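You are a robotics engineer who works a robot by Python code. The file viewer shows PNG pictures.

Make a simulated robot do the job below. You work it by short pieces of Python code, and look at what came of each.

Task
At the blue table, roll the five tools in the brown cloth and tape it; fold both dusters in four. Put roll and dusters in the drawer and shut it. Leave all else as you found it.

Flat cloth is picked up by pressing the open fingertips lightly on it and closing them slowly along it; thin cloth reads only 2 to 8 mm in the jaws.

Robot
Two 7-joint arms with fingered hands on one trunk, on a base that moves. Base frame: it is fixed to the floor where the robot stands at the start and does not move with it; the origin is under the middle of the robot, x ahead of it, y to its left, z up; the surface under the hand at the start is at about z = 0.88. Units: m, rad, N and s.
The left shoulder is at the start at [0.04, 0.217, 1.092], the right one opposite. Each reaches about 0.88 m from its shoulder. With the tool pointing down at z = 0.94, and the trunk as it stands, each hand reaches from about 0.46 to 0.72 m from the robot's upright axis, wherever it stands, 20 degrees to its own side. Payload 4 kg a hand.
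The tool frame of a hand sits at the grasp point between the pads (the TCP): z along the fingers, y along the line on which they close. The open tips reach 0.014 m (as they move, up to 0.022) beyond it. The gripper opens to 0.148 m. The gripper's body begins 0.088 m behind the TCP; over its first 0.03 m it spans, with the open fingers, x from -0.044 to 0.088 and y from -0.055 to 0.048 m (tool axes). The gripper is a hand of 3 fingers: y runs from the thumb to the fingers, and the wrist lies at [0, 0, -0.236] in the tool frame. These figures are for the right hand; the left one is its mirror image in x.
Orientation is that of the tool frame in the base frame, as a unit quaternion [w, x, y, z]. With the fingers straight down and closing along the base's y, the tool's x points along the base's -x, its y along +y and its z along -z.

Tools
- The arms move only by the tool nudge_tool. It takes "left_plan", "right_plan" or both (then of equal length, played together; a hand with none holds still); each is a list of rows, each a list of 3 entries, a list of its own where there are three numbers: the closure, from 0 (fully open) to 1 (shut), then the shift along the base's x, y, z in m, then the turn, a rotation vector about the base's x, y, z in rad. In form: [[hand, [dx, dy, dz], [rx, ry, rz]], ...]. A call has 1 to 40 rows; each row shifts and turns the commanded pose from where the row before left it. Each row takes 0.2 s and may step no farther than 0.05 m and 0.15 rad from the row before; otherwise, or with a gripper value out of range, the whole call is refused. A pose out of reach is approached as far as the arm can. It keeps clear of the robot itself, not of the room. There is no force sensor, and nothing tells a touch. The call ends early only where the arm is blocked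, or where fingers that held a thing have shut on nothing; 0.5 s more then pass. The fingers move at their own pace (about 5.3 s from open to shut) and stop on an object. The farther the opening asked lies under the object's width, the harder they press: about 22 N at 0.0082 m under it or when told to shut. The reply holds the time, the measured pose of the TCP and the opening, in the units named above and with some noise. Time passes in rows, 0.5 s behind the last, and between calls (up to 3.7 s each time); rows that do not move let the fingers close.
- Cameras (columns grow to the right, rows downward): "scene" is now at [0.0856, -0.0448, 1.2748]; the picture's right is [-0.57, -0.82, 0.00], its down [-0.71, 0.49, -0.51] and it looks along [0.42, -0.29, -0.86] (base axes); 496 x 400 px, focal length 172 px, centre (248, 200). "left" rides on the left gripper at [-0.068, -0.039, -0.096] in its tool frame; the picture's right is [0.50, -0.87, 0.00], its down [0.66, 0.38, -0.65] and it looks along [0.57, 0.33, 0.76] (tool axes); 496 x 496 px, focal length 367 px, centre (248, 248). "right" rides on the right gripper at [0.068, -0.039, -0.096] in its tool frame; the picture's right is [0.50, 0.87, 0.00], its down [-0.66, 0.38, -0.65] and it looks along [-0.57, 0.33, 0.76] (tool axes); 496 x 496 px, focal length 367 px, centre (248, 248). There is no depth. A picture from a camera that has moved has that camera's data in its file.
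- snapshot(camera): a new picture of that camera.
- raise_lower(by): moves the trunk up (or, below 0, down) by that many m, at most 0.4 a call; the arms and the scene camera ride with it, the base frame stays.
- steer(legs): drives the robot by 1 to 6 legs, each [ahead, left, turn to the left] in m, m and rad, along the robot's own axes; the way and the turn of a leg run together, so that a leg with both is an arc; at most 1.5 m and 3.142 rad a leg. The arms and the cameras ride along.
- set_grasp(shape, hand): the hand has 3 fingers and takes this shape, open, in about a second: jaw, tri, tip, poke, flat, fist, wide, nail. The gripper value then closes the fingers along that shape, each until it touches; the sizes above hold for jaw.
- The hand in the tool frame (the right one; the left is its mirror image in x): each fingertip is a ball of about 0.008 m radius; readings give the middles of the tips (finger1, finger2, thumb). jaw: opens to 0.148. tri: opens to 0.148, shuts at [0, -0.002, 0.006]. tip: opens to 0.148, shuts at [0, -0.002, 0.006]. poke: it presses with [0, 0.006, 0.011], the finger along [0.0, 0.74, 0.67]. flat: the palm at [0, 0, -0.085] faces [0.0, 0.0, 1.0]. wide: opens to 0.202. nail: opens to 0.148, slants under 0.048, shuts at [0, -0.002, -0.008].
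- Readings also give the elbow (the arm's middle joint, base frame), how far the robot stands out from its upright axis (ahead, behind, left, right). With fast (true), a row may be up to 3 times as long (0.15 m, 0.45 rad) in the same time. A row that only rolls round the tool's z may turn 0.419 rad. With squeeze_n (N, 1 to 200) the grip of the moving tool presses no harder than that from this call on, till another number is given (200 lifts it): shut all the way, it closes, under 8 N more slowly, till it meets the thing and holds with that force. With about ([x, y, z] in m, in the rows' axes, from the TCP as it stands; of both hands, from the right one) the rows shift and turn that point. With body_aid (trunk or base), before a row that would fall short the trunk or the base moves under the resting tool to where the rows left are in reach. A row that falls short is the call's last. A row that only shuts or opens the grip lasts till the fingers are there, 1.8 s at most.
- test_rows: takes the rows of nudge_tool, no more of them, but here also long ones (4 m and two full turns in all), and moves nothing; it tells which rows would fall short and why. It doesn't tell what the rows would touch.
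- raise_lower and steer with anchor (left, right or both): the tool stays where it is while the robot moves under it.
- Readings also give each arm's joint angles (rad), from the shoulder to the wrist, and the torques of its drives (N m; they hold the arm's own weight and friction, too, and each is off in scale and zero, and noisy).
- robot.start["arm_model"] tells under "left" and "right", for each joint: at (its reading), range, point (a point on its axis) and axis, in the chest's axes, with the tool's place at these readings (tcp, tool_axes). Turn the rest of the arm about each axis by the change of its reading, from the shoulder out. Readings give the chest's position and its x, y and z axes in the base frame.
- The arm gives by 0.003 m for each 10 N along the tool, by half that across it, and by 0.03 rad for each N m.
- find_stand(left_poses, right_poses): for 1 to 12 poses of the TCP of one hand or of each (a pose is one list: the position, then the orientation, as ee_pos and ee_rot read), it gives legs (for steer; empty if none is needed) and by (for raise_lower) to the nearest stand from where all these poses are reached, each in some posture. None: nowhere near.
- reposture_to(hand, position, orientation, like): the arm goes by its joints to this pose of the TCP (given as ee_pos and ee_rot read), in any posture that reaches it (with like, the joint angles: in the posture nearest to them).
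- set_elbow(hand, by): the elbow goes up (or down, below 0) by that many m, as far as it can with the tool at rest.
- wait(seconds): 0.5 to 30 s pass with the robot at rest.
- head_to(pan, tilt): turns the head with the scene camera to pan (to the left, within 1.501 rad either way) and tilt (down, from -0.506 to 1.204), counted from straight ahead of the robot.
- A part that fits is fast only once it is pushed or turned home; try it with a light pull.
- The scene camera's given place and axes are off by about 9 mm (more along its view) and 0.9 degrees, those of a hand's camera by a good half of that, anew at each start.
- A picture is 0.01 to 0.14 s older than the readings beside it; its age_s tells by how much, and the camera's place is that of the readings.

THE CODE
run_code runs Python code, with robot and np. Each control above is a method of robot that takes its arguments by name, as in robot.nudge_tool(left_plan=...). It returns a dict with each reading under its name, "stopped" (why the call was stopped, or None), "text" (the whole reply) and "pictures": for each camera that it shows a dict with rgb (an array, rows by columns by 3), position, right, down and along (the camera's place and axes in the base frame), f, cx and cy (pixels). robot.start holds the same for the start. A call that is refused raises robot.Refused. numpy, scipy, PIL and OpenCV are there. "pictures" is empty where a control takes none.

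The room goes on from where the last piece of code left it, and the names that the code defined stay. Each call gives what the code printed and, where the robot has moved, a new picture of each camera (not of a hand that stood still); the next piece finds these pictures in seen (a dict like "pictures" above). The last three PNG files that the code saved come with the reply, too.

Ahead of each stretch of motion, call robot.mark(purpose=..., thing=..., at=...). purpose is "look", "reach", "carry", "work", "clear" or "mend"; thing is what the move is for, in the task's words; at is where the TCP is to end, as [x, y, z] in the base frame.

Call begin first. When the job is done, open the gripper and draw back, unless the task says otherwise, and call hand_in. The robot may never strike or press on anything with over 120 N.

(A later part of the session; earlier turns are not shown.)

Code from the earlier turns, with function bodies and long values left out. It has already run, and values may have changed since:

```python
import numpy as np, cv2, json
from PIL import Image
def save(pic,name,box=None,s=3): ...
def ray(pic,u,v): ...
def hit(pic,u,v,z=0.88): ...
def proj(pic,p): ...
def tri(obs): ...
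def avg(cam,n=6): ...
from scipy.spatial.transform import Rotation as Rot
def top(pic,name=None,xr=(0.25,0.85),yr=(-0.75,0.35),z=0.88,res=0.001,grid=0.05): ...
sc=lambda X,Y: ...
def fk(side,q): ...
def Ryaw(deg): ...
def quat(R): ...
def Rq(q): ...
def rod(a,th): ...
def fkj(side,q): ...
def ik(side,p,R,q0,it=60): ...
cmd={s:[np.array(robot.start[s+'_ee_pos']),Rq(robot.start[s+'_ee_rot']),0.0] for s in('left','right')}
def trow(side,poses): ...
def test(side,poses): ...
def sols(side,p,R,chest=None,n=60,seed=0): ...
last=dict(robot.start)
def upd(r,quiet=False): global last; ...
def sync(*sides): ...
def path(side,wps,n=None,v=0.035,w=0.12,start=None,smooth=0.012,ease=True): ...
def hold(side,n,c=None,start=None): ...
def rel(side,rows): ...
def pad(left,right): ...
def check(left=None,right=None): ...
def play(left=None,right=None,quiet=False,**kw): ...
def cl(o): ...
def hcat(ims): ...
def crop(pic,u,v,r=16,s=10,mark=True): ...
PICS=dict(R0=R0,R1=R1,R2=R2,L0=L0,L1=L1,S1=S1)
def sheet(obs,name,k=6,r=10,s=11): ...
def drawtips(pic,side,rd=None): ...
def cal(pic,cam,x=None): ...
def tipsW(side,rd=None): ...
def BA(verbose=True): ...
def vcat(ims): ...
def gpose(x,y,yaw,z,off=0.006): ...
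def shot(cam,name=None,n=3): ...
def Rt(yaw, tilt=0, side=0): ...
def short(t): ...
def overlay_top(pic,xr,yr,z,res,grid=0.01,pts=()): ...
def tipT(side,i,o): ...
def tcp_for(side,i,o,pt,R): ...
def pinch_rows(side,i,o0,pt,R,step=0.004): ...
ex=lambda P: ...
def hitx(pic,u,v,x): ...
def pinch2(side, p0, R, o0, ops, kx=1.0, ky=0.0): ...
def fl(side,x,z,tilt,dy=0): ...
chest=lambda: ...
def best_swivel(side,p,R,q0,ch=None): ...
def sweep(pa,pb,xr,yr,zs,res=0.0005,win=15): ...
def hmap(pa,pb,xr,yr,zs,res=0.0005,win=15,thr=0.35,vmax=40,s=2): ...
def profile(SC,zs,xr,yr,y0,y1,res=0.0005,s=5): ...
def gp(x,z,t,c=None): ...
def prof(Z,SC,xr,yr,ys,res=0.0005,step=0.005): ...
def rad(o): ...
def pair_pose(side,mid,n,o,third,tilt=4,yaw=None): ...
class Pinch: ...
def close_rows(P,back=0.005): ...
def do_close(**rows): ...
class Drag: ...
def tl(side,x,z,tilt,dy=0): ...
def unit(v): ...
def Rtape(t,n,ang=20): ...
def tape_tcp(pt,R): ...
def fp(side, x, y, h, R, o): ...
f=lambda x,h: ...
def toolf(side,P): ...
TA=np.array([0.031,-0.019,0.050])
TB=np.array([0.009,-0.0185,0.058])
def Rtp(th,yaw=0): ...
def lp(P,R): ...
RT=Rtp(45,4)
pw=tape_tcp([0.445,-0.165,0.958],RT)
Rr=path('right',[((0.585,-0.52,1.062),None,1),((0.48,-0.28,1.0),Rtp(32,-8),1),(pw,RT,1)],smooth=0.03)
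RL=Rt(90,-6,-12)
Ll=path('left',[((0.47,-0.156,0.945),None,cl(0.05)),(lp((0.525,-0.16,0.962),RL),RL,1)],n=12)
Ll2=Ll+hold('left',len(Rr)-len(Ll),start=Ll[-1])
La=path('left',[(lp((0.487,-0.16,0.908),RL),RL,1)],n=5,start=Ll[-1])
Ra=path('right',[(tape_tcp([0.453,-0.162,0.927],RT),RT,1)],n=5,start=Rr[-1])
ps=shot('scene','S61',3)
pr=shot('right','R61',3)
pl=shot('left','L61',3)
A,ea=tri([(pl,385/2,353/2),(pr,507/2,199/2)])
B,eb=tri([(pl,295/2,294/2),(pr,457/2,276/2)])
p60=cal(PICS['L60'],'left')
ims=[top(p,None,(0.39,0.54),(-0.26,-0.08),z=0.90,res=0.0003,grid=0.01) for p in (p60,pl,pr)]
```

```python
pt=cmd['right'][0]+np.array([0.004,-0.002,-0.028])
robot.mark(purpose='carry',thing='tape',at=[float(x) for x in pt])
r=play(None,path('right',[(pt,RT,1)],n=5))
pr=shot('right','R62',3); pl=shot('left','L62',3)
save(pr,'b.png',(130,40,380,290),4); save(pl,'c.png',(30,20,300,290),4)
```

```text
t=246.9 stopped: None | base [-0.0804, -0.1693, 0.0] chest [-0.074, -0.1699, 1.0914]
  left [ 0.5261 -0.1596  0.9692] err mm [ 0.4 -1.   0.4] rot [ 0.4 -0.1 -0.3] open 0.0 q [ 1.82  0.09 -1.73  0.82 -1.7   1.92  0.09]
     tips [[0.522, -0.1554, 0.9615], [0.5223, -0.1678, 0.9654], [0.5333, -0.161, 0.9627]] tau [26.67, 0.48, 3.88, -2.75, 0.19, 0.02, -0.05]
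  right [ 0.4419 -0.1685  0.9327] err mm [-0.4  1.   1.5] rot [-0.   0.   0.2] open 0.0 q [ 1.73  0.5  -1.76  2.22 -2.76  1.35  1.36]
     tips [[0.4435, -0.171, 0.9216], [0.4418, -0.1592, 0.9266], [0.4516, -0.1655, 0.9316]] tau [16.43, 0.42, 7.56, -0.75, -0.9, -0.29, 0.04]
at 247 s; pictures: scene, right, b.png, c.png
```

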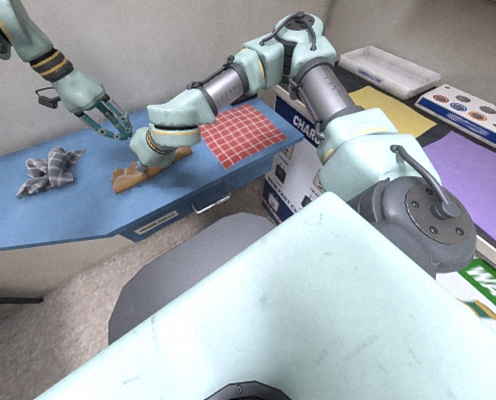

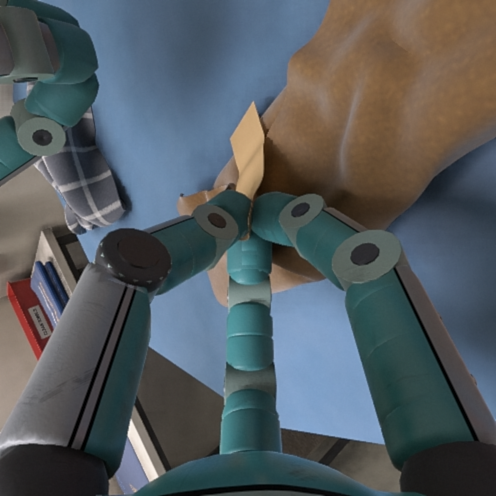

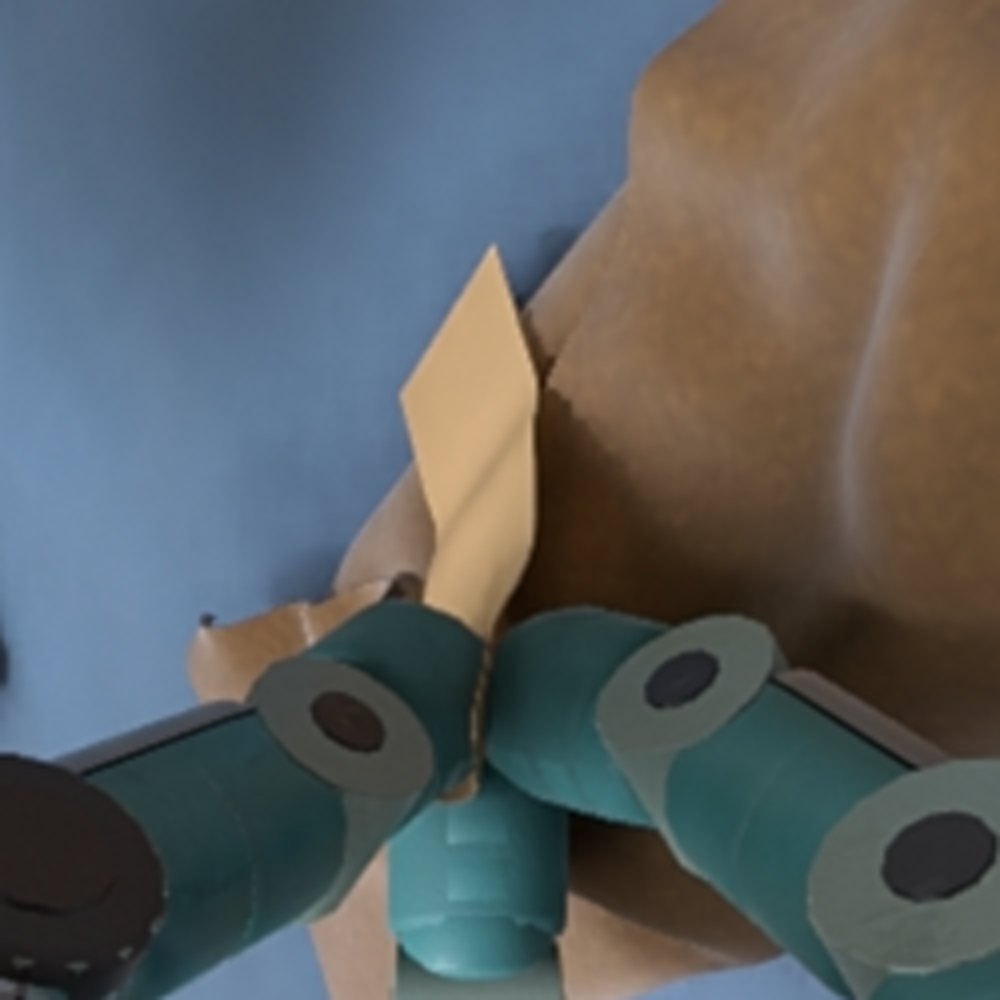

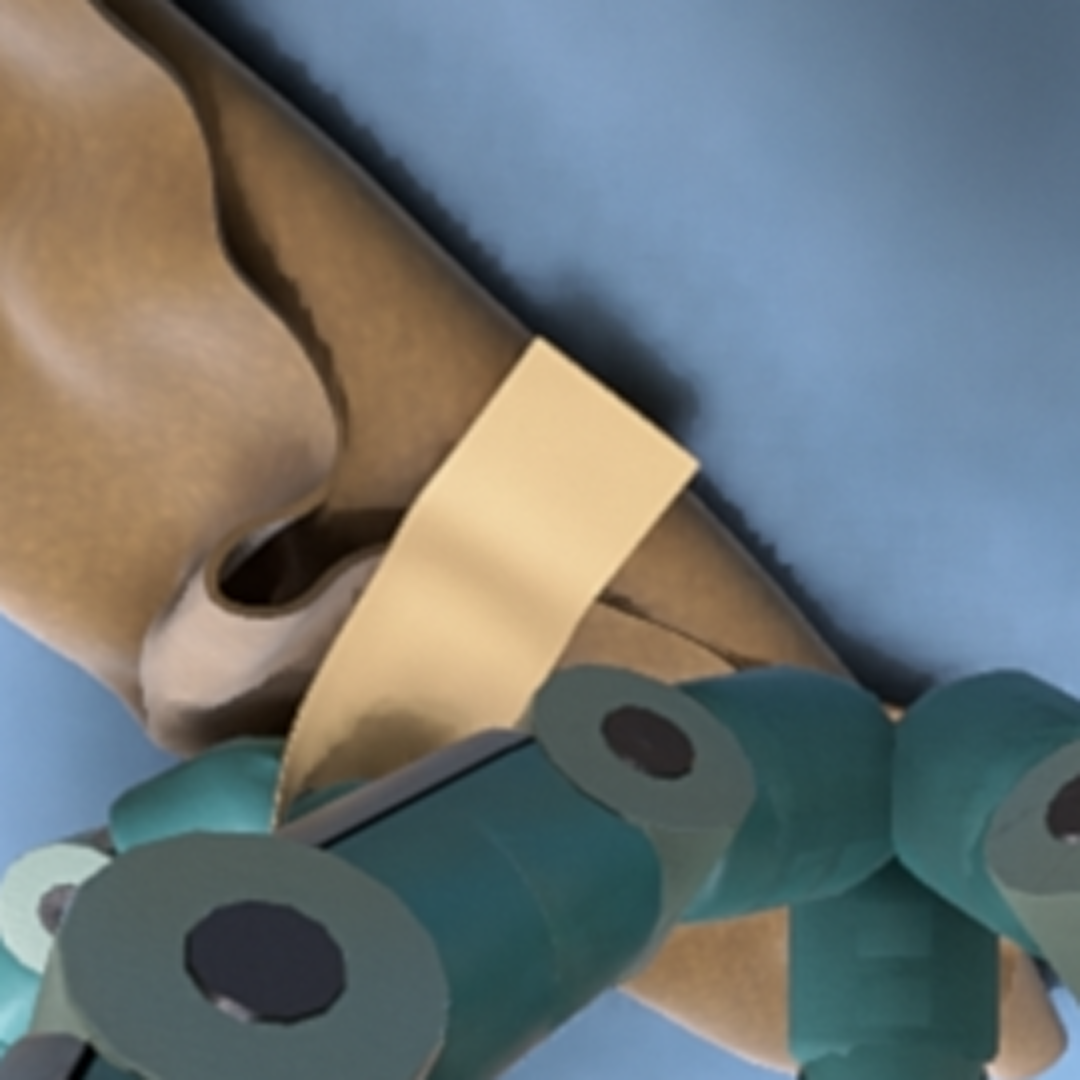

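```python
A,ea=tri([(pl,30+700/4,20+464/4),(pr,130+493/4,40+242/4)]); B,eb=tri([(pl,30+538/4,20+335/4),(pr,130+400/4,40+398/4)])
S_,es=tri([(pl,30+598/4,20+597/4),(pr,130+545/4,40+385/4)])
print(A.round(4),ea,B.round(4),eb,S_.round(4),es)
print('left edge bend',tri([(pl,30+415/4,20+505/4),(pr,130+437/4,40+532/4)]))
p61=cal(PICS['R61'],'right'); 
zs=np.arange(0.880,0.925,0.0005)
xr=(0.42,0.51);yr=(-0.24,-0.12)
SC,Z,im=hmap(p61,pr,xr,yr,zs); prof(Z,SC,xr,yr,[-0.172,-0.18,-0.19,-0.2])
Image.fromarray(im).save('a.png')
RL2=Rt(94,-20,-2)
for z in (0.912,0.90):
    print(robot.test_rows(left_plan=rel('left',[(lp((0.49,-0.154,z),RL2),RL2,1)]))['text'])
```

```text
[ 0.4981 -0.1641  0.8902] [[-1.2, -0.0], [-0.0, -1.3]] [ 0.4936 -0.1401  0.8917] [[-1.0, 0.0], [0.0, -0.9]] [ 0.4785 -0.1687  0.8983] [[-2.5, 0.1], [0.2, -3.0]]
left edge bend (array([ 0.4729, -0.1454,  0.9018]), [[0.5, -0.1], [-0.1, 0.5]])
   x   425 430 435 440 445 450 455 460 465 470 475 480 485 490 495 500 505
-0.172   .   .   .   .   .   8  12  11   9  11  11  12  11  11   8   1  25
-0.180  45   .   .   .   .  11  12  13  12  13  14  12  12  12  10  22  36
-0.190   4   .   .   .  20  19  16  14  13  13  14  15  17  19  17  17   9
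-0.200   1   .   .  24  24  23  21  19  18  18  18  19  19  18  16  39   .
every row is in reach
left fingertips at the last pose, as now bent (base frame): [[0.486, -0.149, 0.913], [0.488, -0.162, 0.914], [0.498, -0.154, 0.91]]
every row is in reach
left fingertips at the last pose, as now bent (base frame): [[0.486, -0.149, 0.901], [0.488, -0.162, 0.902], [0.498, -0.154, 0.898]]
at 247 s; pictures: scene, a.png
```

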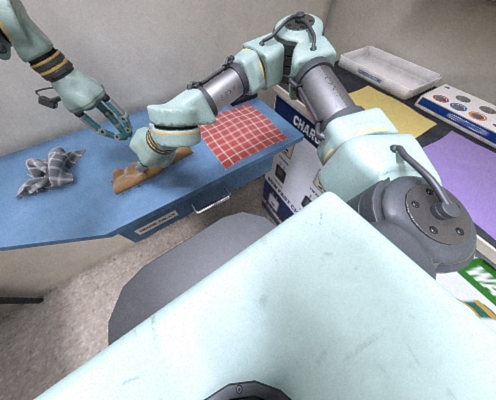

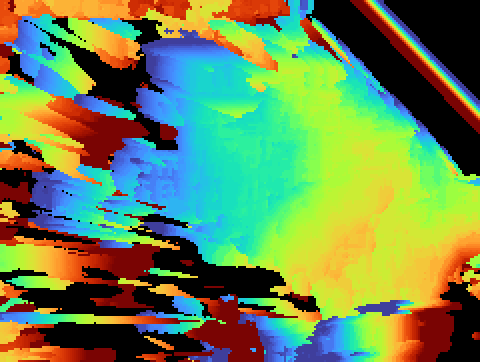

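```python
p60=cal(PICS['L60'],'left'); p61l=cal(PICS['L61'],'left')
rows=[]
for z in (0.890,0.894,0.898):
    rows.append(hcat([top(p,None,(0.45,0.51),(-0.21,-0.12),z=z,res=0.0002,grid=0.01) for p in (p60,pl,p61,pr)]))
Image.fromarray(vcat(rows)).save('a.png')
```

```text
at 247 s; pictures: a.png
```

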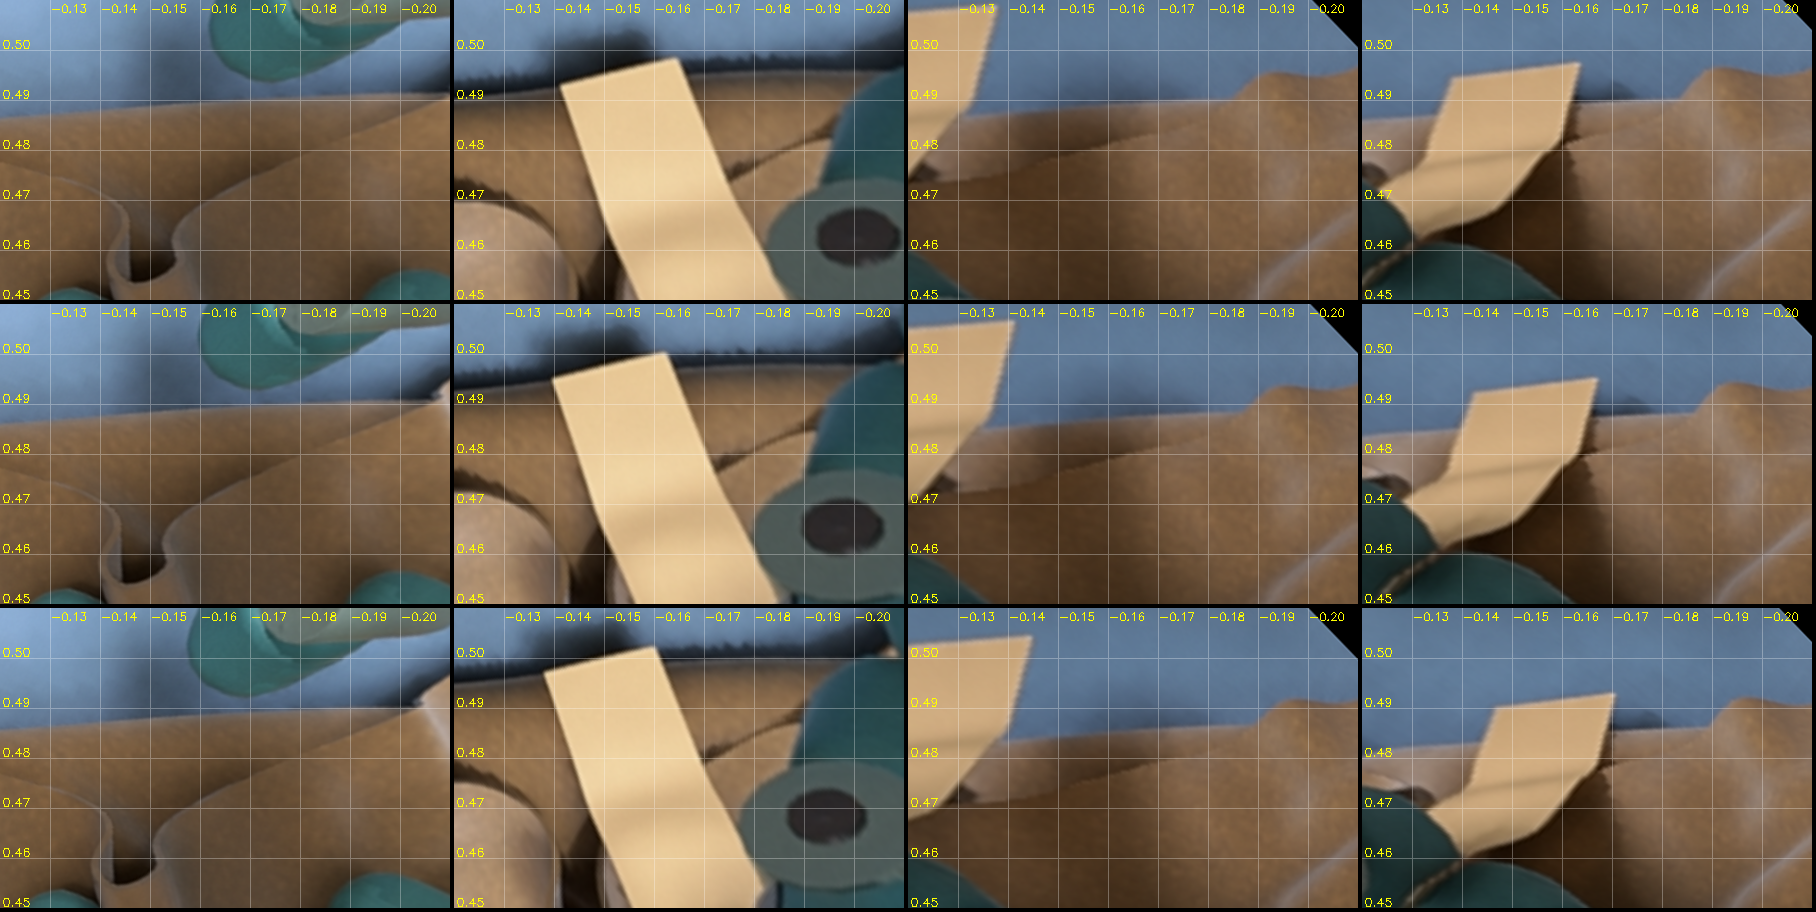

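```python
pp=lp((0.4875,-0.1535,0.8998),RL2)
robot.mark(purpose='work',thing='tape',at=[float(x) for x in pp])
La=path('left',[(lp((0.494,-0.1535,0.92),RL2),RL2,1)],n=5)
La+=path('left',[(pp,RL2,1)],n=5,start=La[-1]); La+=hold('left',2,start=La[-1])
r=play(La)
pr=shot('right','R63',3); pl=shot('left','L63',3)
save(pr,'b.png',(130,20,380,270),4); save(pl,'c.png',(100,70,400,370),3)
```

```text
t=250.5 stopped: None | base [-0.0804, -0.1693, 0.0] chest [-0.074, -0.1701, 1.0915]
  left [ 0.4901 -0.1534  0.9071] err mm [ 0.2 -0.3  0.7] rot [ 0.1 -0.1 -0.3] open 0.0 q [ 1.73 -0.06 -1.91  0.6  -1.72  2.18 -0.08]
     tips [[0.4849, -0.1492, 0.9027], [0.4872, -0.1589, 0.9021], [0.4942, -0.1532, 0.9011]] tau [27.06, 0.44, 2.62, -2.42, 0.27, 0.12, -0.02]
  right [ 0.4417 -0.1688  0.9327] err mm [-0.6  0.7  1.5] rot [-0.1  0.1  0.1] open 0.0 q [ 1.73  0.5  -1.76  2.22 -2.76  1.35  1.36]
     tips [[0.4433, -0.1713, 0.9216], [0.4416, -0.1595, 0.9266], [0.4514, -0.1658, 0.9316]] tau [16.83, 0.1, 7.59, -0.41, -0.78, -0.22, -0.01]
at 250 s; pictures: scene, left, b.png, c.png
```

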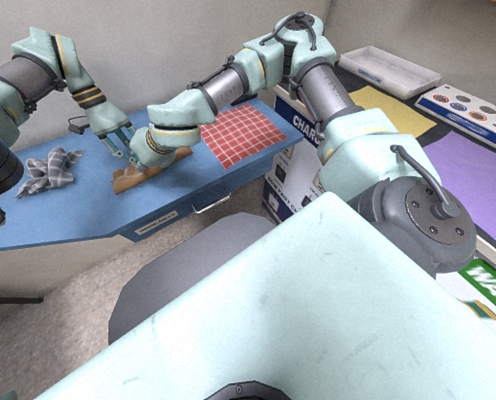

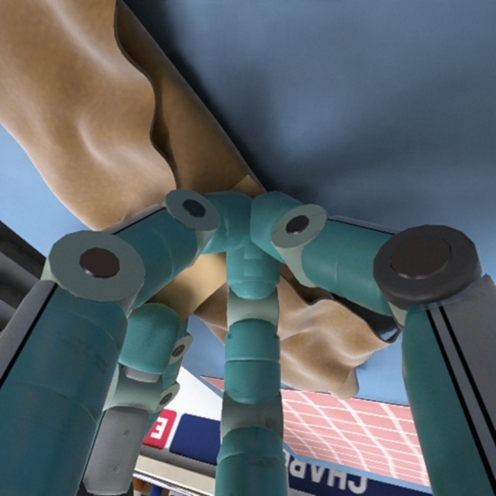

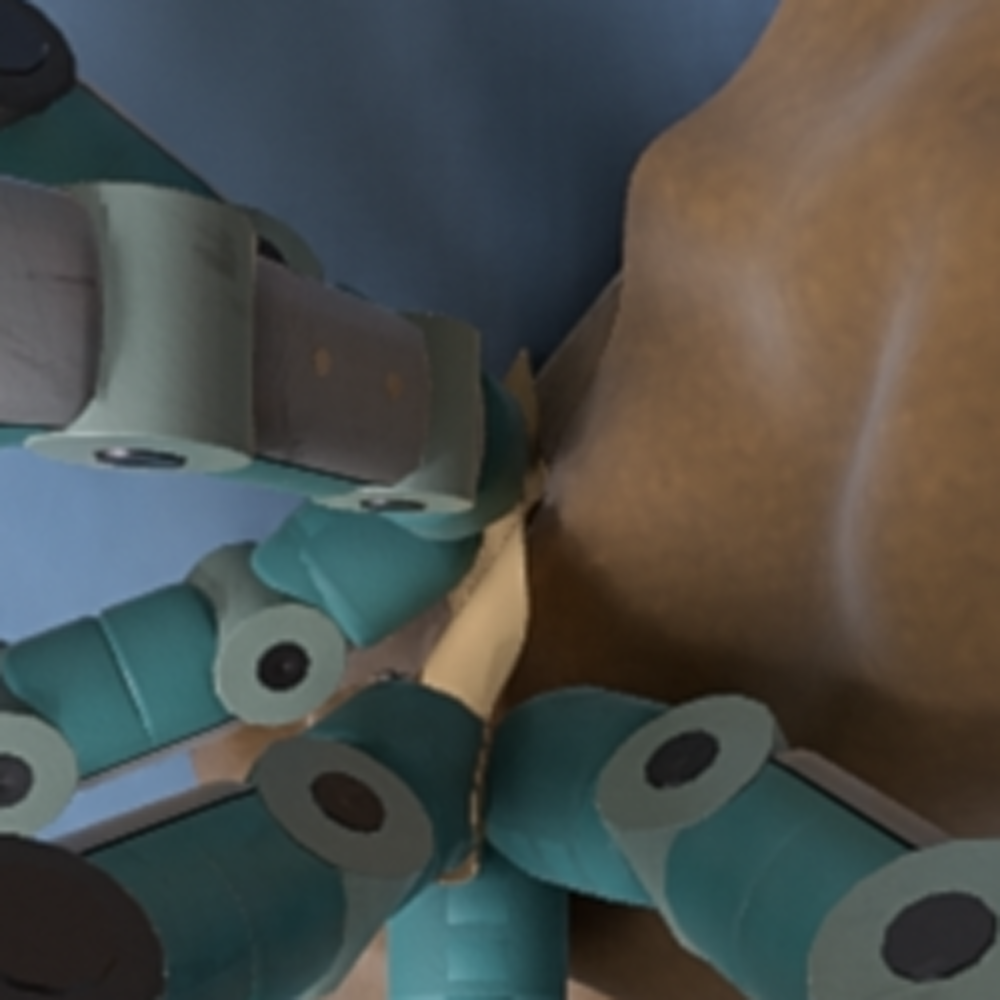

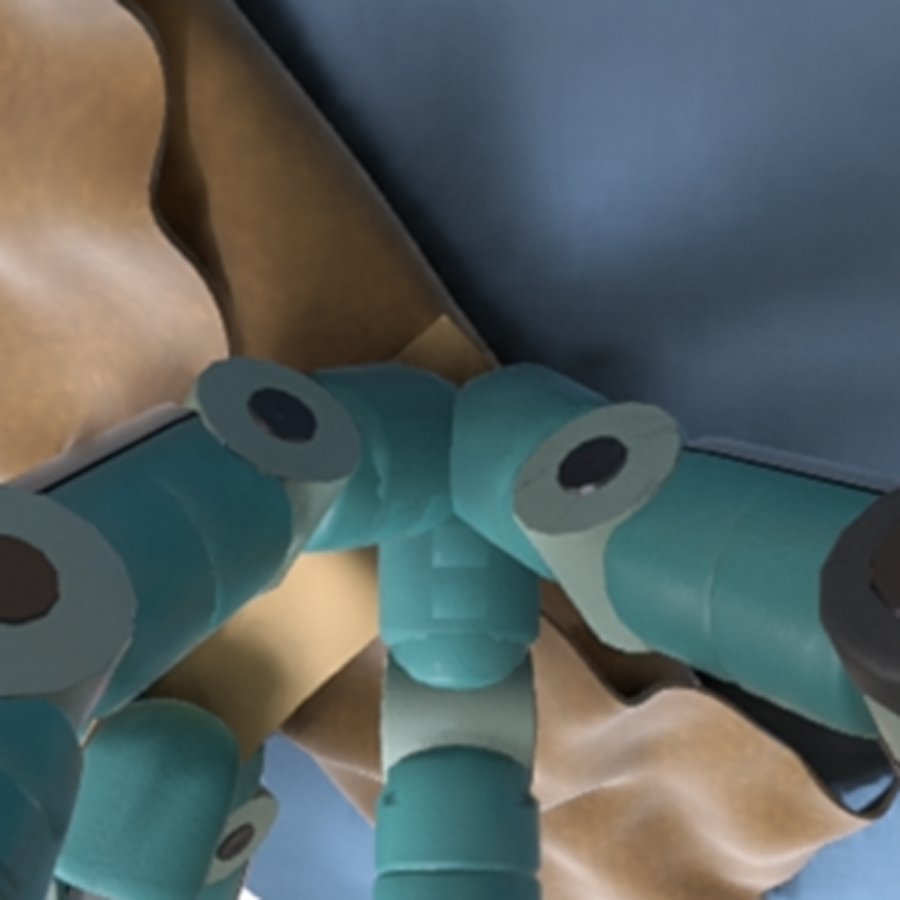

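```python
pp2=cmd['left'][0]+RL2[:,2]*0.002+np.array([0,0,-0.0008])
robot.mark(purpose='work',thing='tape',at=[float(x) for x in pp2])
r=play(path('left',[(pp2,RL2,1)],n=2)+hold('left',1,start=[pp2,RL2,1]),quiet=True)
upd(r)
p0=cmd['right'][0]; tdir=unit(np.array([0.049,0.012,-0.036]))
pb=p0-tdir*0.045+np.array([0,-0.01,0.004])
robot.mark(purpose='clear',thing='tape',at=[float(x) for x in pb])
Rr=[(p0+np.array([0,0,0.001*i]),RT,cl(0.022)) for i in range(1,5)]
Rr+=path('right',[(pb,RT,cl(0.03))],n=5,start=Rr[-1])
r=play(None,Rr)
pr=shot('right','R64',3); pl=shot('left','L64',3)
save(pr,'b.png',None,2); save(pl,'c.png',(100,70,400,370),3)
```

```text
t=251.1 stopped: None | base [-0.0804, -0.1693, 0.0] chest [-0.0743, -0.1701, 1.0915]
  left [ 0.4894 -0.1534  0.906 ] err mm [ 0.2 -0.2  2.3] rot [ 0.  -0.1 -0.4] open 0.0 q [ 1.72 -0.05 -1.91  0.61 -1.72  2.18 -0.07]
     tips [[0.4842, -0.1492, 0.9016], [0.4855, -0.1596, 0.9011], [0.4935, -0.1532, 0.9]] tau [24.58, 0.07, 1.54, -3.06, 0.11, 0.22, 0.0]
  right [ 0.4416 -0.1687  0.9328] err mm [-0.7  0.8  1.6] rot [-0.1  0.1  0.1] open 0.0 q [ 1.73  0.5  -1.76  2.22 -2.76  1.35  1.36]
     tips [[0.4432, -0.1712, 0.9217], [0.4415, -0.1594, 0.9267], [0.4513, -0.1657, 0.9317]] tau [16.47, 0.16, 7.57, -0.94, -0.8, -0.28, -0.01]
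t=253.3 stopped: None | base [-0.0804, -0.1693, 0.0] chest [-0.0745, -0.1703, 1.0915]
  left [ 0.4893 -0.1536  0.9055] err mm [ 0.1 -0.4  1.8] rot [ 0.  -0.1 -0.4] open 0.0 q [ 1.72 -0.05 -1.91  0.6  -1.72  2.18 -0.07]
     tips [[0.4841, -0.1494, 0.9011], [0.4854, -0.1598, 0.9006], [0.4934, -0.1534, 0.8995]] tau [24.0, -0.21, 1.73, -2.5, 0.2, 0.13, -0.15]
  right [ 0.4065 -0.1882  0.9623] err mm [-0.3  0.   1. ] rot [0.  0.1 0. ] open 0.0299 q [ 1.8   0.56 -1.72  2.36 -2.72  1.44  1.38]
     tips [[0.4083, -0.2041, 0.9456], [0.3961, -0.1683, 0.9551], [0.427, -0.1845, 0.9744]] tau [16.4, 0.22, 7.55, -0.67, -0.71, -0.15, -0.04]
at 253 s; pictures: scene, right, b.png, c.png
```

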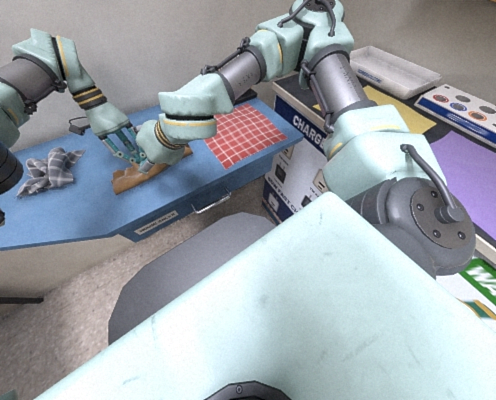

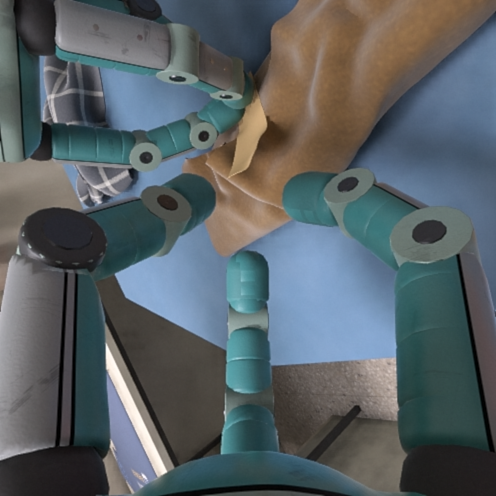

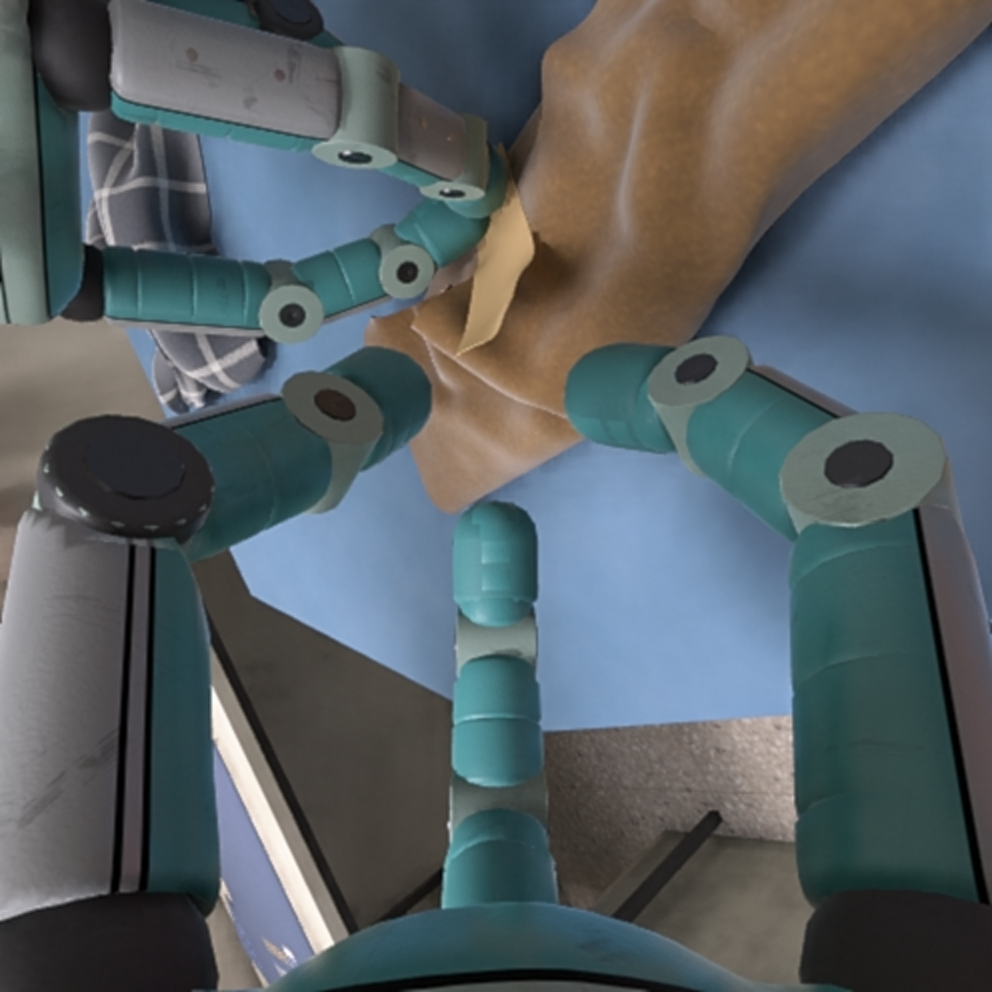

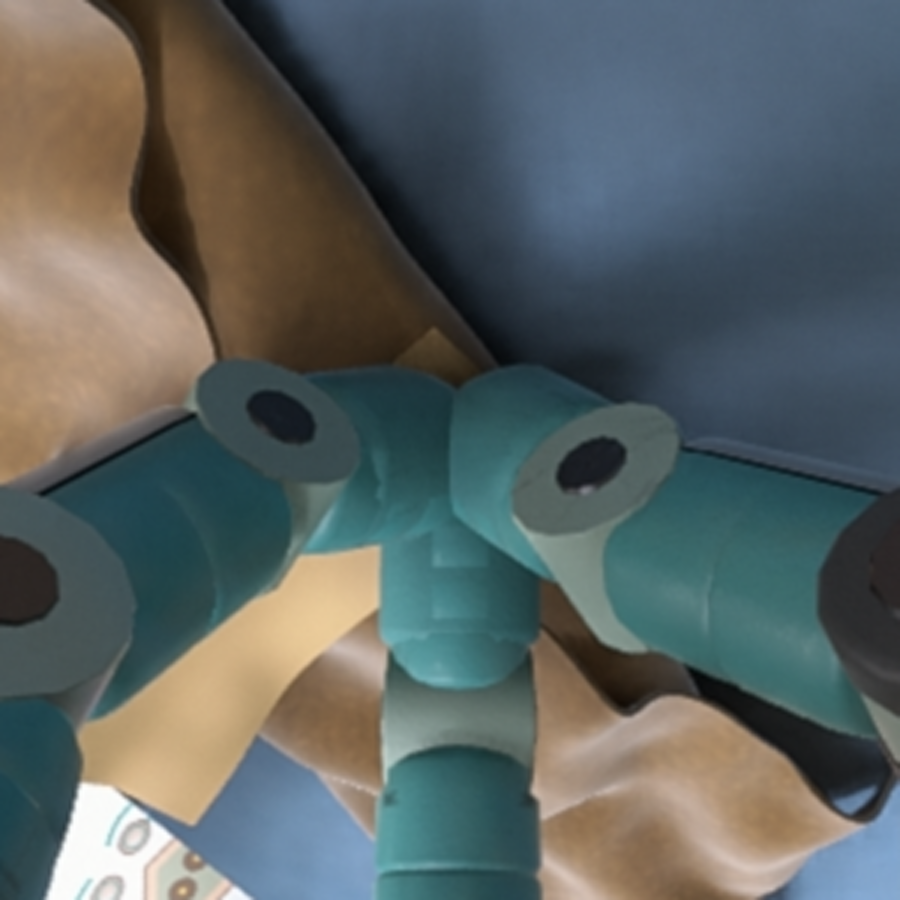

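```python
def Rg(psi,tilt=0,az=0):
    a=np.radians(az); ax=np.array([np.sin(a),-np.cos(a),0])
    return Rot.from_rotvec(ax*np.radians(tilt)).as_matrix()@Ryaw(psi)
def seq(side,psi,sh,rot=90,tl=28):
    y=-0.373 if side=='left' else -0.577
    far=(side=='right')==(rot>0); s=np.sign(rot)
    x2=0.51 if far else 0.305
    R0=Rg(psi,tl,0); R1=Rg(psi+rot/2,15,rot/2); R2=Rg(psi+rot,20 if far else 10,(s*30 if far else s*90))
    mid=np.array([0.41,-0.475]); h=np.array([0,y+0.475]); c,sn=np.cos(np.radians(rot/2)),np.sin(np.radians(rot/2))
    m=mid+np.array([c*h[0]-sn*h[1],sn*h[0]+c*h[1]])
    y0,y1,y2=(-0.50,-0.35,-0.48) if rot>0 else (-0.36,-0.51,-0.38)
    W=[((0.33,y,0.95),R0),((0.33,y,0.882),R0),((0.30,y,0.882),R0),((0.31,y,0.895),R0),((0.40,y,1.10),Rg(psi,20,0)),((m[0],m[1],1.15),R1),((x2,y0,1.14),R2),((x2,y1,0.98),R2),((x2,y2,0.90),R2)]
    return [(np.array(p)+sh,R,1) for p,R in W]
b0=np.array(last['robot x, y, heading'][:2])
for base in [(-0.12,-0.33),(-0.16,-0.33),(-0.16,-0.38)]:
  sh=np.r_[b0-np.array(base),0]
  for rot,pl_,pr_ in [(90,30,30),(90,90,90),(90,30,150),(-90,150,150)]:
    t=robot.test_rows(left_plan=rel('left',seq('left',pl_,sh,rot)),right_plan=rel('right',seq('right',pr_,sh,rot)))['text']
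    print(base,rot,pl_,pr_,' | '.join(l[:150] for l in t.split('\n') if 'fingertips' not in l))
print(last['stands out'],last['trunk travel left (down, up)'])
```

```text
(-0.12, -0.33) 90 30 30 left hand would fall short: row 7 (row 7: the arm would meet the robot's body; short by 0.043 m and 0.332 rad; the last pose is in reach with the trun
(-0.12, -0.33) 90 90 90 left hand would fall short: row 7 (row 7: the arm would meet the robot's body; short by 0.05 m and 0.384 rad; the last pose is in reach with the trunk
(-0.12, -0.33) 90 30 150 left hand would fall short: row 7 (row 7: the arm would meet the robot's body; short by 0.043 m and 0.332 rad; the last pose is in reach with the trun
(-0.12, -0.33) -90 150 150 every row is in reach
(-0.16, -0.33) 90 30 30 left hand would fall short: row 7, 8 (row 7: the arm would meet the robot's body; short by 0.06 m and 0.471 rad; another posture of the arm reaches th
(-0.16, -0.33) 90 90 90 left hand would fall short: row 7, 8 (row 7: the arm would meet the robot's body; short by 0.06 m and 0.471 rad; another posture of the arm reaches th
(-0.16, -0.33) 90 30 150 left hand would fall short: row 7, 8 (row 7: the arm would meet the robot's body; short by 0.06 m and 0.471 rad; another posture of the arm reaches th
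(-0.16, -0.33) -90 150 150 left hand would fall short: row 6, 7, 8, 9 (row 6: the arm is stretched; short by 0.019 m and 0.122 rad; another posture of the arm reaches the last p | right hand would fall short: row 7, 8 (row 7: the arm would meet the other arm; short by 0.062 m and 0.262 rad; another posture of the arm reaches the
(-0.16, -0.38) 90 30 30 left hand would fall short: row 7 (row 7: the arm would meet the robot's body; short by 0.008 m and 0.07 rad; another posture of the arm reaches the l
(-0.16, -0.38) 90 90 90 left hand would fall short: row 7, 8 (row 7: the arm would meet the robot's body; short by 0.016 m and 0.122 rad; another posture of the arm reaches t
(-0.16, -0.38) 90 30 150 left hand would fall short: row 7 (row 7: the arm would meet the robot's body; short by 0.021 m and 0.175 rad; another posture of the arm reaches the 
(-0.16, -0.38) -90 150 150 left hand would fall short: row 6, 7 (row 6: the arm is stretched; short by 0.006 m and 0.035 rad; another posture of the arm reaches the last pose; w
[0.7, 0.28, 0.28, 0.45] [-0.262, 0.243]
at 253 s; pictures: scene
```

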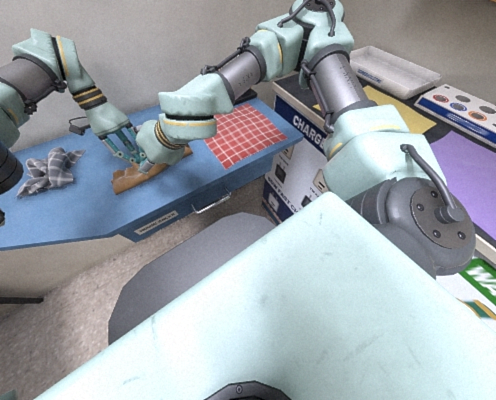

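```python
RP=Rt(102,-8,0)
pr_h=np.array([0.37,-0.417,0.96])
Rr=path('right',[((0.385,-0.26,0.985),Rg(110,38,10),cl(0.05)),(pr_h,Rg(150,28,0),cl(0.072))],smooth=0.03)
def dab(x,y,z,start=None):
    p0=(start or cmd['left'])[0]; p1=lp((x,y,z),RP)
    a=p0.copy(); a[2]=max(p0[2],p1[2])+0.0075; b=p1+[0,0,0.0075]
    rows=path('left',[(a,None,1),(b,RP,1),(p1,RP,1)],n=6,smooth=0.002,start=start)
    return rows+hold('left',2,start=rows[-1])
La=hold('left',4)+dab(0.469,-0.159,0.9015)
print(len(Rr),len(La),check(La,Rr).split('\n')[0])
robot.mark(purpose='work',thing='tape',at=[float(x) for x in La[-1][0]])
r=play(La,Rr)
pl=shot('left','L65',3); pr=shot('right','R65',3)
save(pl,'c.png',(100,70,400,370),3)
```

```text
13 12 every row is in reach
t=256.6 stopped: None | base [-0.0804, -0.1693, 0.0] chest [-0.0751, -0.1709, 1.0921]
  left [ 0.468  -0.1594  0.9102] err mm [-2.  -0.6  1.8] rot [-0.1 -0.1 -0.2] open 0.0 q [ 1.77  0.14 -1.76  1.16 -1.8   1.88  0.6 ]
     tips [[0.4632, -0.1556, 0.905], [0.4661, -0.1657, 0.9043], [0.4731, -0.1582, 0.9052]] tau [22.91, 0.68, 3.06, -2.52, -0.03, 0.08, -0.13]
  right [ 0.369  -0.4171  0.9613] err mm [-1.  -0.1  1.3] rot [-0.  -0.2  0.1] open 0.0713 q [ 2.28  0.95 -2.13  2.38 -2.19  1.44 -0.02]
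     tips [[0.3913, -0.455, 0.9655], [0.3335, -0.417, 0.9354], [0.3906, -0.3794, 0.9662]] tau [12.46, -5.41, 6.5, -2.46, -0.52, -0.09, 0.08]
at 257 s; pictures: scene, right, left, c.png
```

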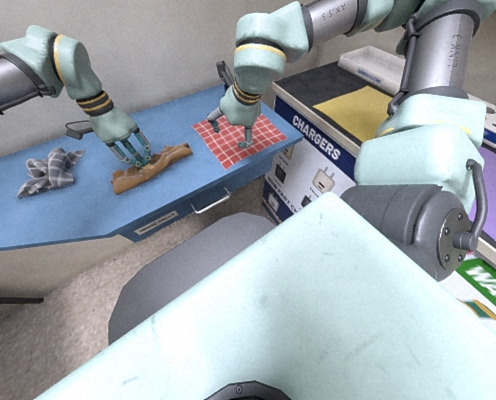

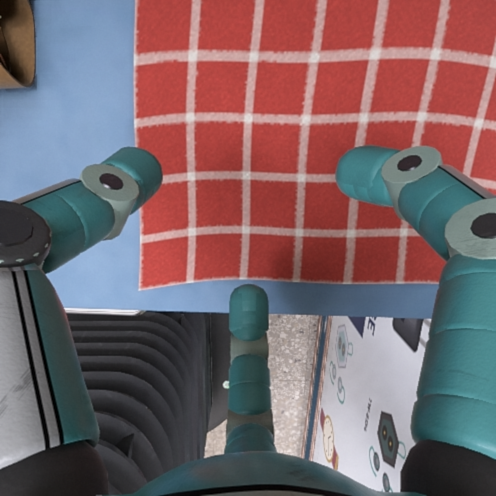

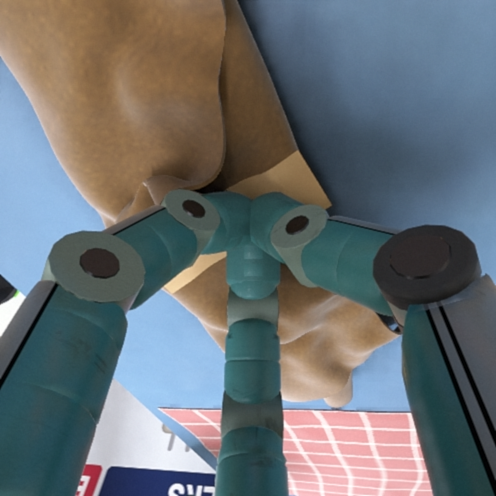

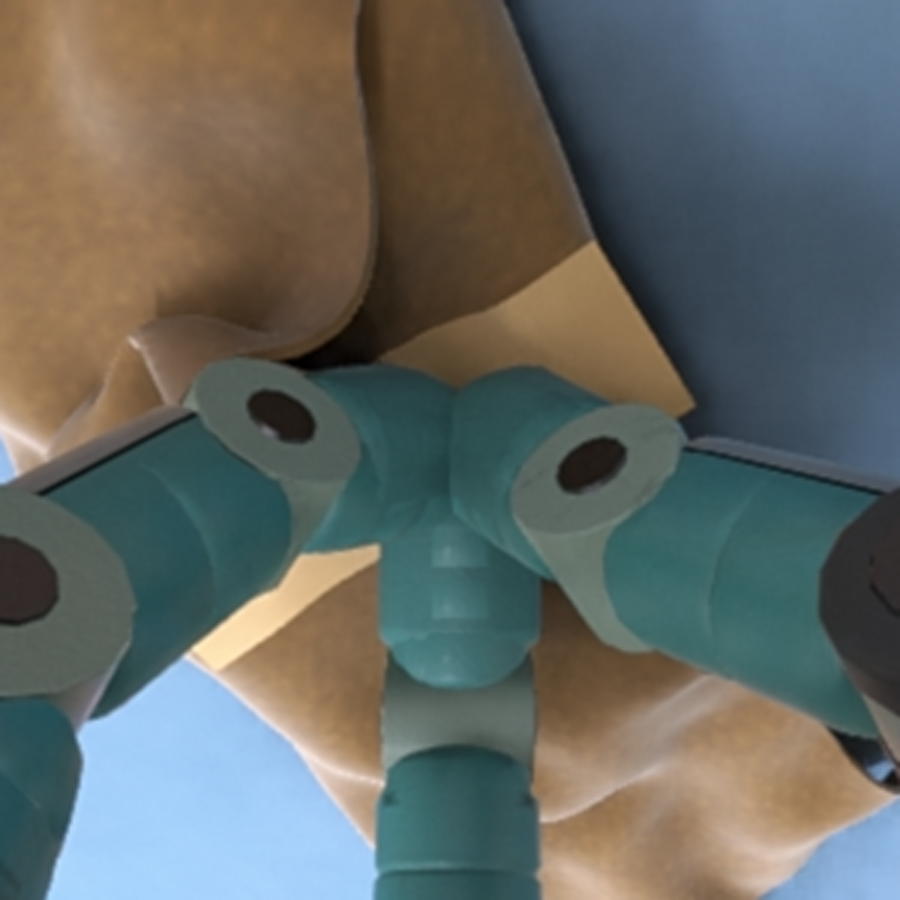

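```python
print('near right corner',hit(pl,100+215/3,70+668/3,0.901).round(4),'far corners',hit(pl,100+595/3,70+240/3,0.891).round(4),hit(pl,100+695/3,70+406/3,0.891).round(4))
La=dab(0.4535,-0.1625,0.9015)
robot.mark(purpose='work',thing='tape',at=[float(x) for x in La[-1][0]])
r=play(La)
La=dab(0.4385,-0.166,0.9015)
r=play(La)
pl=shot('left','L66',3)
save(pl,'c.png',(100,20,400,320),3)
```

```text
near right corner [ 0.4208 -0.1899  0.901 ] far corners [ 0.487  -0.1426  0.891 ] [ 0.4934 -0.1663  0.891 ]
t=258.3 stopped: None | base [-0.0804, -0.1693, 0.0] chest [-0.0751, -0.1708, 1.0921]
  left [ 0.4525 -0.1627  0.9099] err mm [-2.  -0.4  1.5] rot [ 0.  -0.2 -0.2] open 0.0 q [ 1.77  0.16 -1.74  1.25 -1.8   1.86  0.67]
     tips [[0.4477, -0.1589, 0.9047], [0.4506, -0.169, 0.904], [0.4576, -0.1615, 0.9049]] tau [22.91, 0.41, 4.1, -2.84, 0.06, 0.06, -0.02]
  right [ 0.369  -0.417   0.9614] err mm [-1.   0.   1.4] rot [-0.  -0.2  0.1] open 0.0713 q [ 2.28  0.95 -2.13  2.38 -2.19  1.44 -0.02]
     tips [[0.3913, -0.4549, 0.9656], [0.3335, -0.4169, 0.9355], [0.3906, -0.3793, 0.9663]] tau [11.75, -5.0, 6.53, -2.62, -0.49, -0.16, 0.04]
t=260.7 stopped: None | base [-0.0804, -0.1693, 0.0] chest [-0.0751, -0.1708, 1.0921]
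  left [ 0.439  -0.1669  0.9089] err mm [-0.5 -1.1  0.5] rot [ 0.  -0.  -0.2] open 0.0 q [ 1.77  0.17 -1.73  1.31 -1.81  1.85  0.74]
     tips [[0.4342, -0.1631, 0.9037], [0.4371, -0.1732, 0.903], [0.4441, -0.1657, 0.9039]] tau [23.54, -0.69, 3.79, -2.35, 0.01, 0.03, -0.1]
  right [ 0.369  -0.417   0.9613] err mm [-1.   0.   1.3] rot [-0.  -0.2  0.1] open 0.0713 q [ 2.28  0.95 -2.13  2.38 -2.19  1.44 -0.02]
     tips [[0.3913, -0.4549, 0.9655], [0.3335, -0.4169, 0.9354], [0.3906, -0.3793, 0.9662]] tau [12.0, -5.43, 6.56, -2.59, -0.5, -0.17, 0.03]
at 261 s; pictures: scene, left, c.png
```

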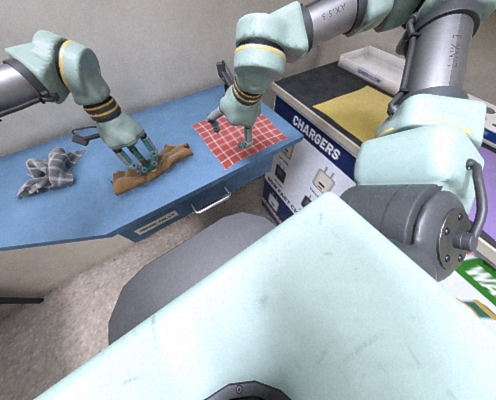

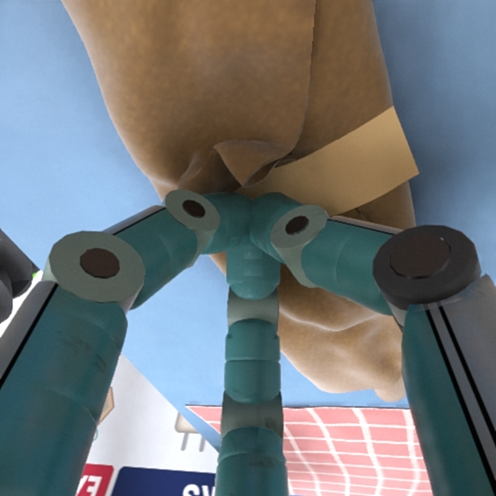

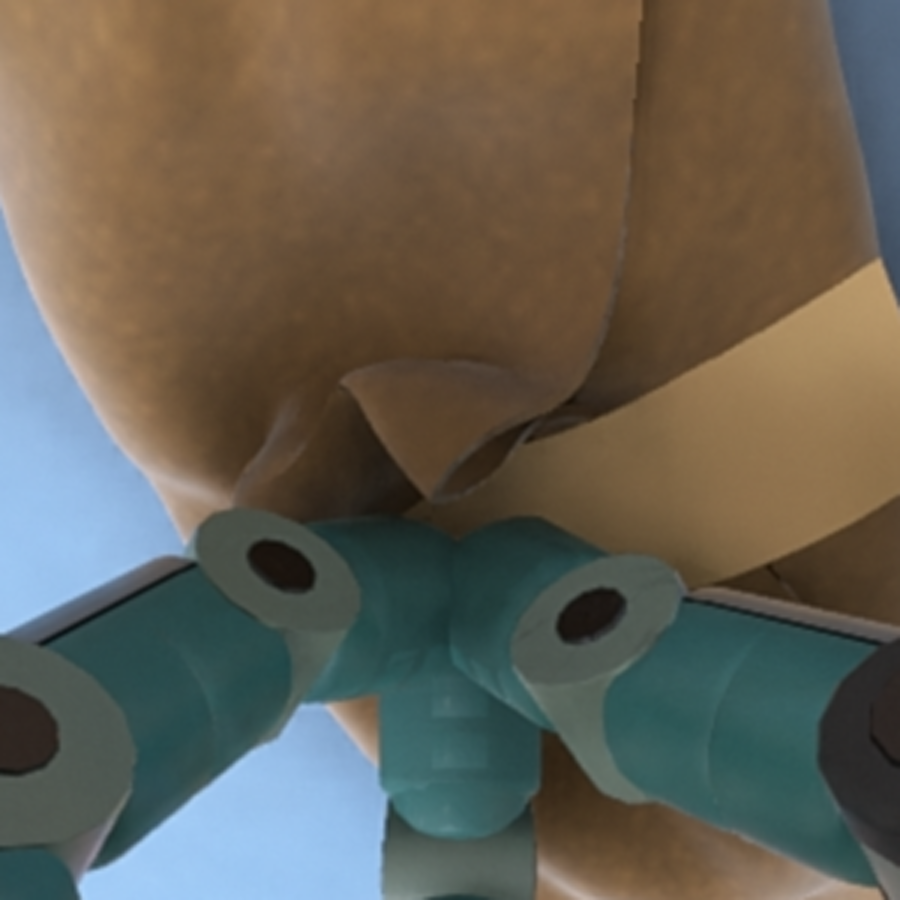

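```python
p1=cmd['left'][0]+np.array([-0.001,-0.002,-0.0025])
La=path('left',[(p1,RP,1)],n=2)+hold('left',2,start=[p1,RP,1])
r=play(La)
pu=np.array([0.425,-0.185,0.955]); Ru=Rg(115,5,0)
robot.mark(purpose='clear',thing='tape',at=[float(x) for x in pu])
La=path('left',[(p1+[0,0,0.015],RP,1),(pu,Ru,cl(0.072))],n=7)
r=play(La)
pl=shot('left','L67',3); ps=shot('scene','S67',3)
save(pl,'c.png',None,2); save(ps,'a.png',(90,110,220,220),7)
```

```text
t=261.5 stopped: None | base [-0.0804, -0.1693, 0.0] chest [-0.0754, -0.1706, 1.0921]
  left [ 0.4389 -0.1683  0.9084] err mm [ 0.4 -0.5  2.5] rot [ 0.  -0.2 -0.2] open 0.0 q [ 1.77  0.16 -1.73  1.31 -1.81  1.85  0.74]
     tips [[0.4341, -0.1645, 0.9032], [0.437, -0.1746, 0.9025], [0.444, -0.1671, 0.9034]] tau [21.42, -0.93, 3.41, -1.63, 0.09, -0.2, -0.07]
  right [ 0.369  -0.4168  0.9614] err mm [-1.   0.2  1.4] rot [-0.  -0.2  0.1] open 0.0713 q [ 2.28  0.95 -2.13  2.38 -2.19  1.44 -0.02]
     tips [[0.3913, -0.4547, 0.9656], [0.3335, -0.4167, 0.9355], [0.3906, -0.3791, 0.9663]] tau [11.7, -4.59, 6.53, -2.72, -0.44, -0.17, 0.0]
t=263.5 stopped: None | base [-0.0804, -0.1693, 0.0] chest [-0.075, -0.1708, 1.092]
  left [ 0.4252 -0.1856  0.955 ] err mm [ 0.2 -0.6  0. ] rot [-0.1 -0.1 -0.2] open 0.0709 q [ 1.87  0.18 -1.68  1.55 -1.94  1.82  1.22]
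     tips [[0.3897, -0.1603, 0.9454], [0.4217, -0.2296, 0.9487], [0.4656, -0.1672, 0.9524]] tau [22.46, 0.96, 5.2, -2.43, 0.09, -0.2, -0.04]
  right [ 0.3693 -0.4169  0.9612] err mm [-0.7  0.1  1.2] rot [-0.  -0.2  0.1] open 0.0713 q [ 2.28  0.94 -2.13  2.38 -2.19  1.44 -0.02]
     tips [[0.3916, -0.4548, 0.9654], [0.3338, -0.4168, 0.9353], [0.3909, -0.3792, 0.9661]] tau [11.89, -5.57, 6.6, -2.45, -0.48, -0.14, 0.05]
at 263 s; pictures: scene, left, c.png, a.png
```

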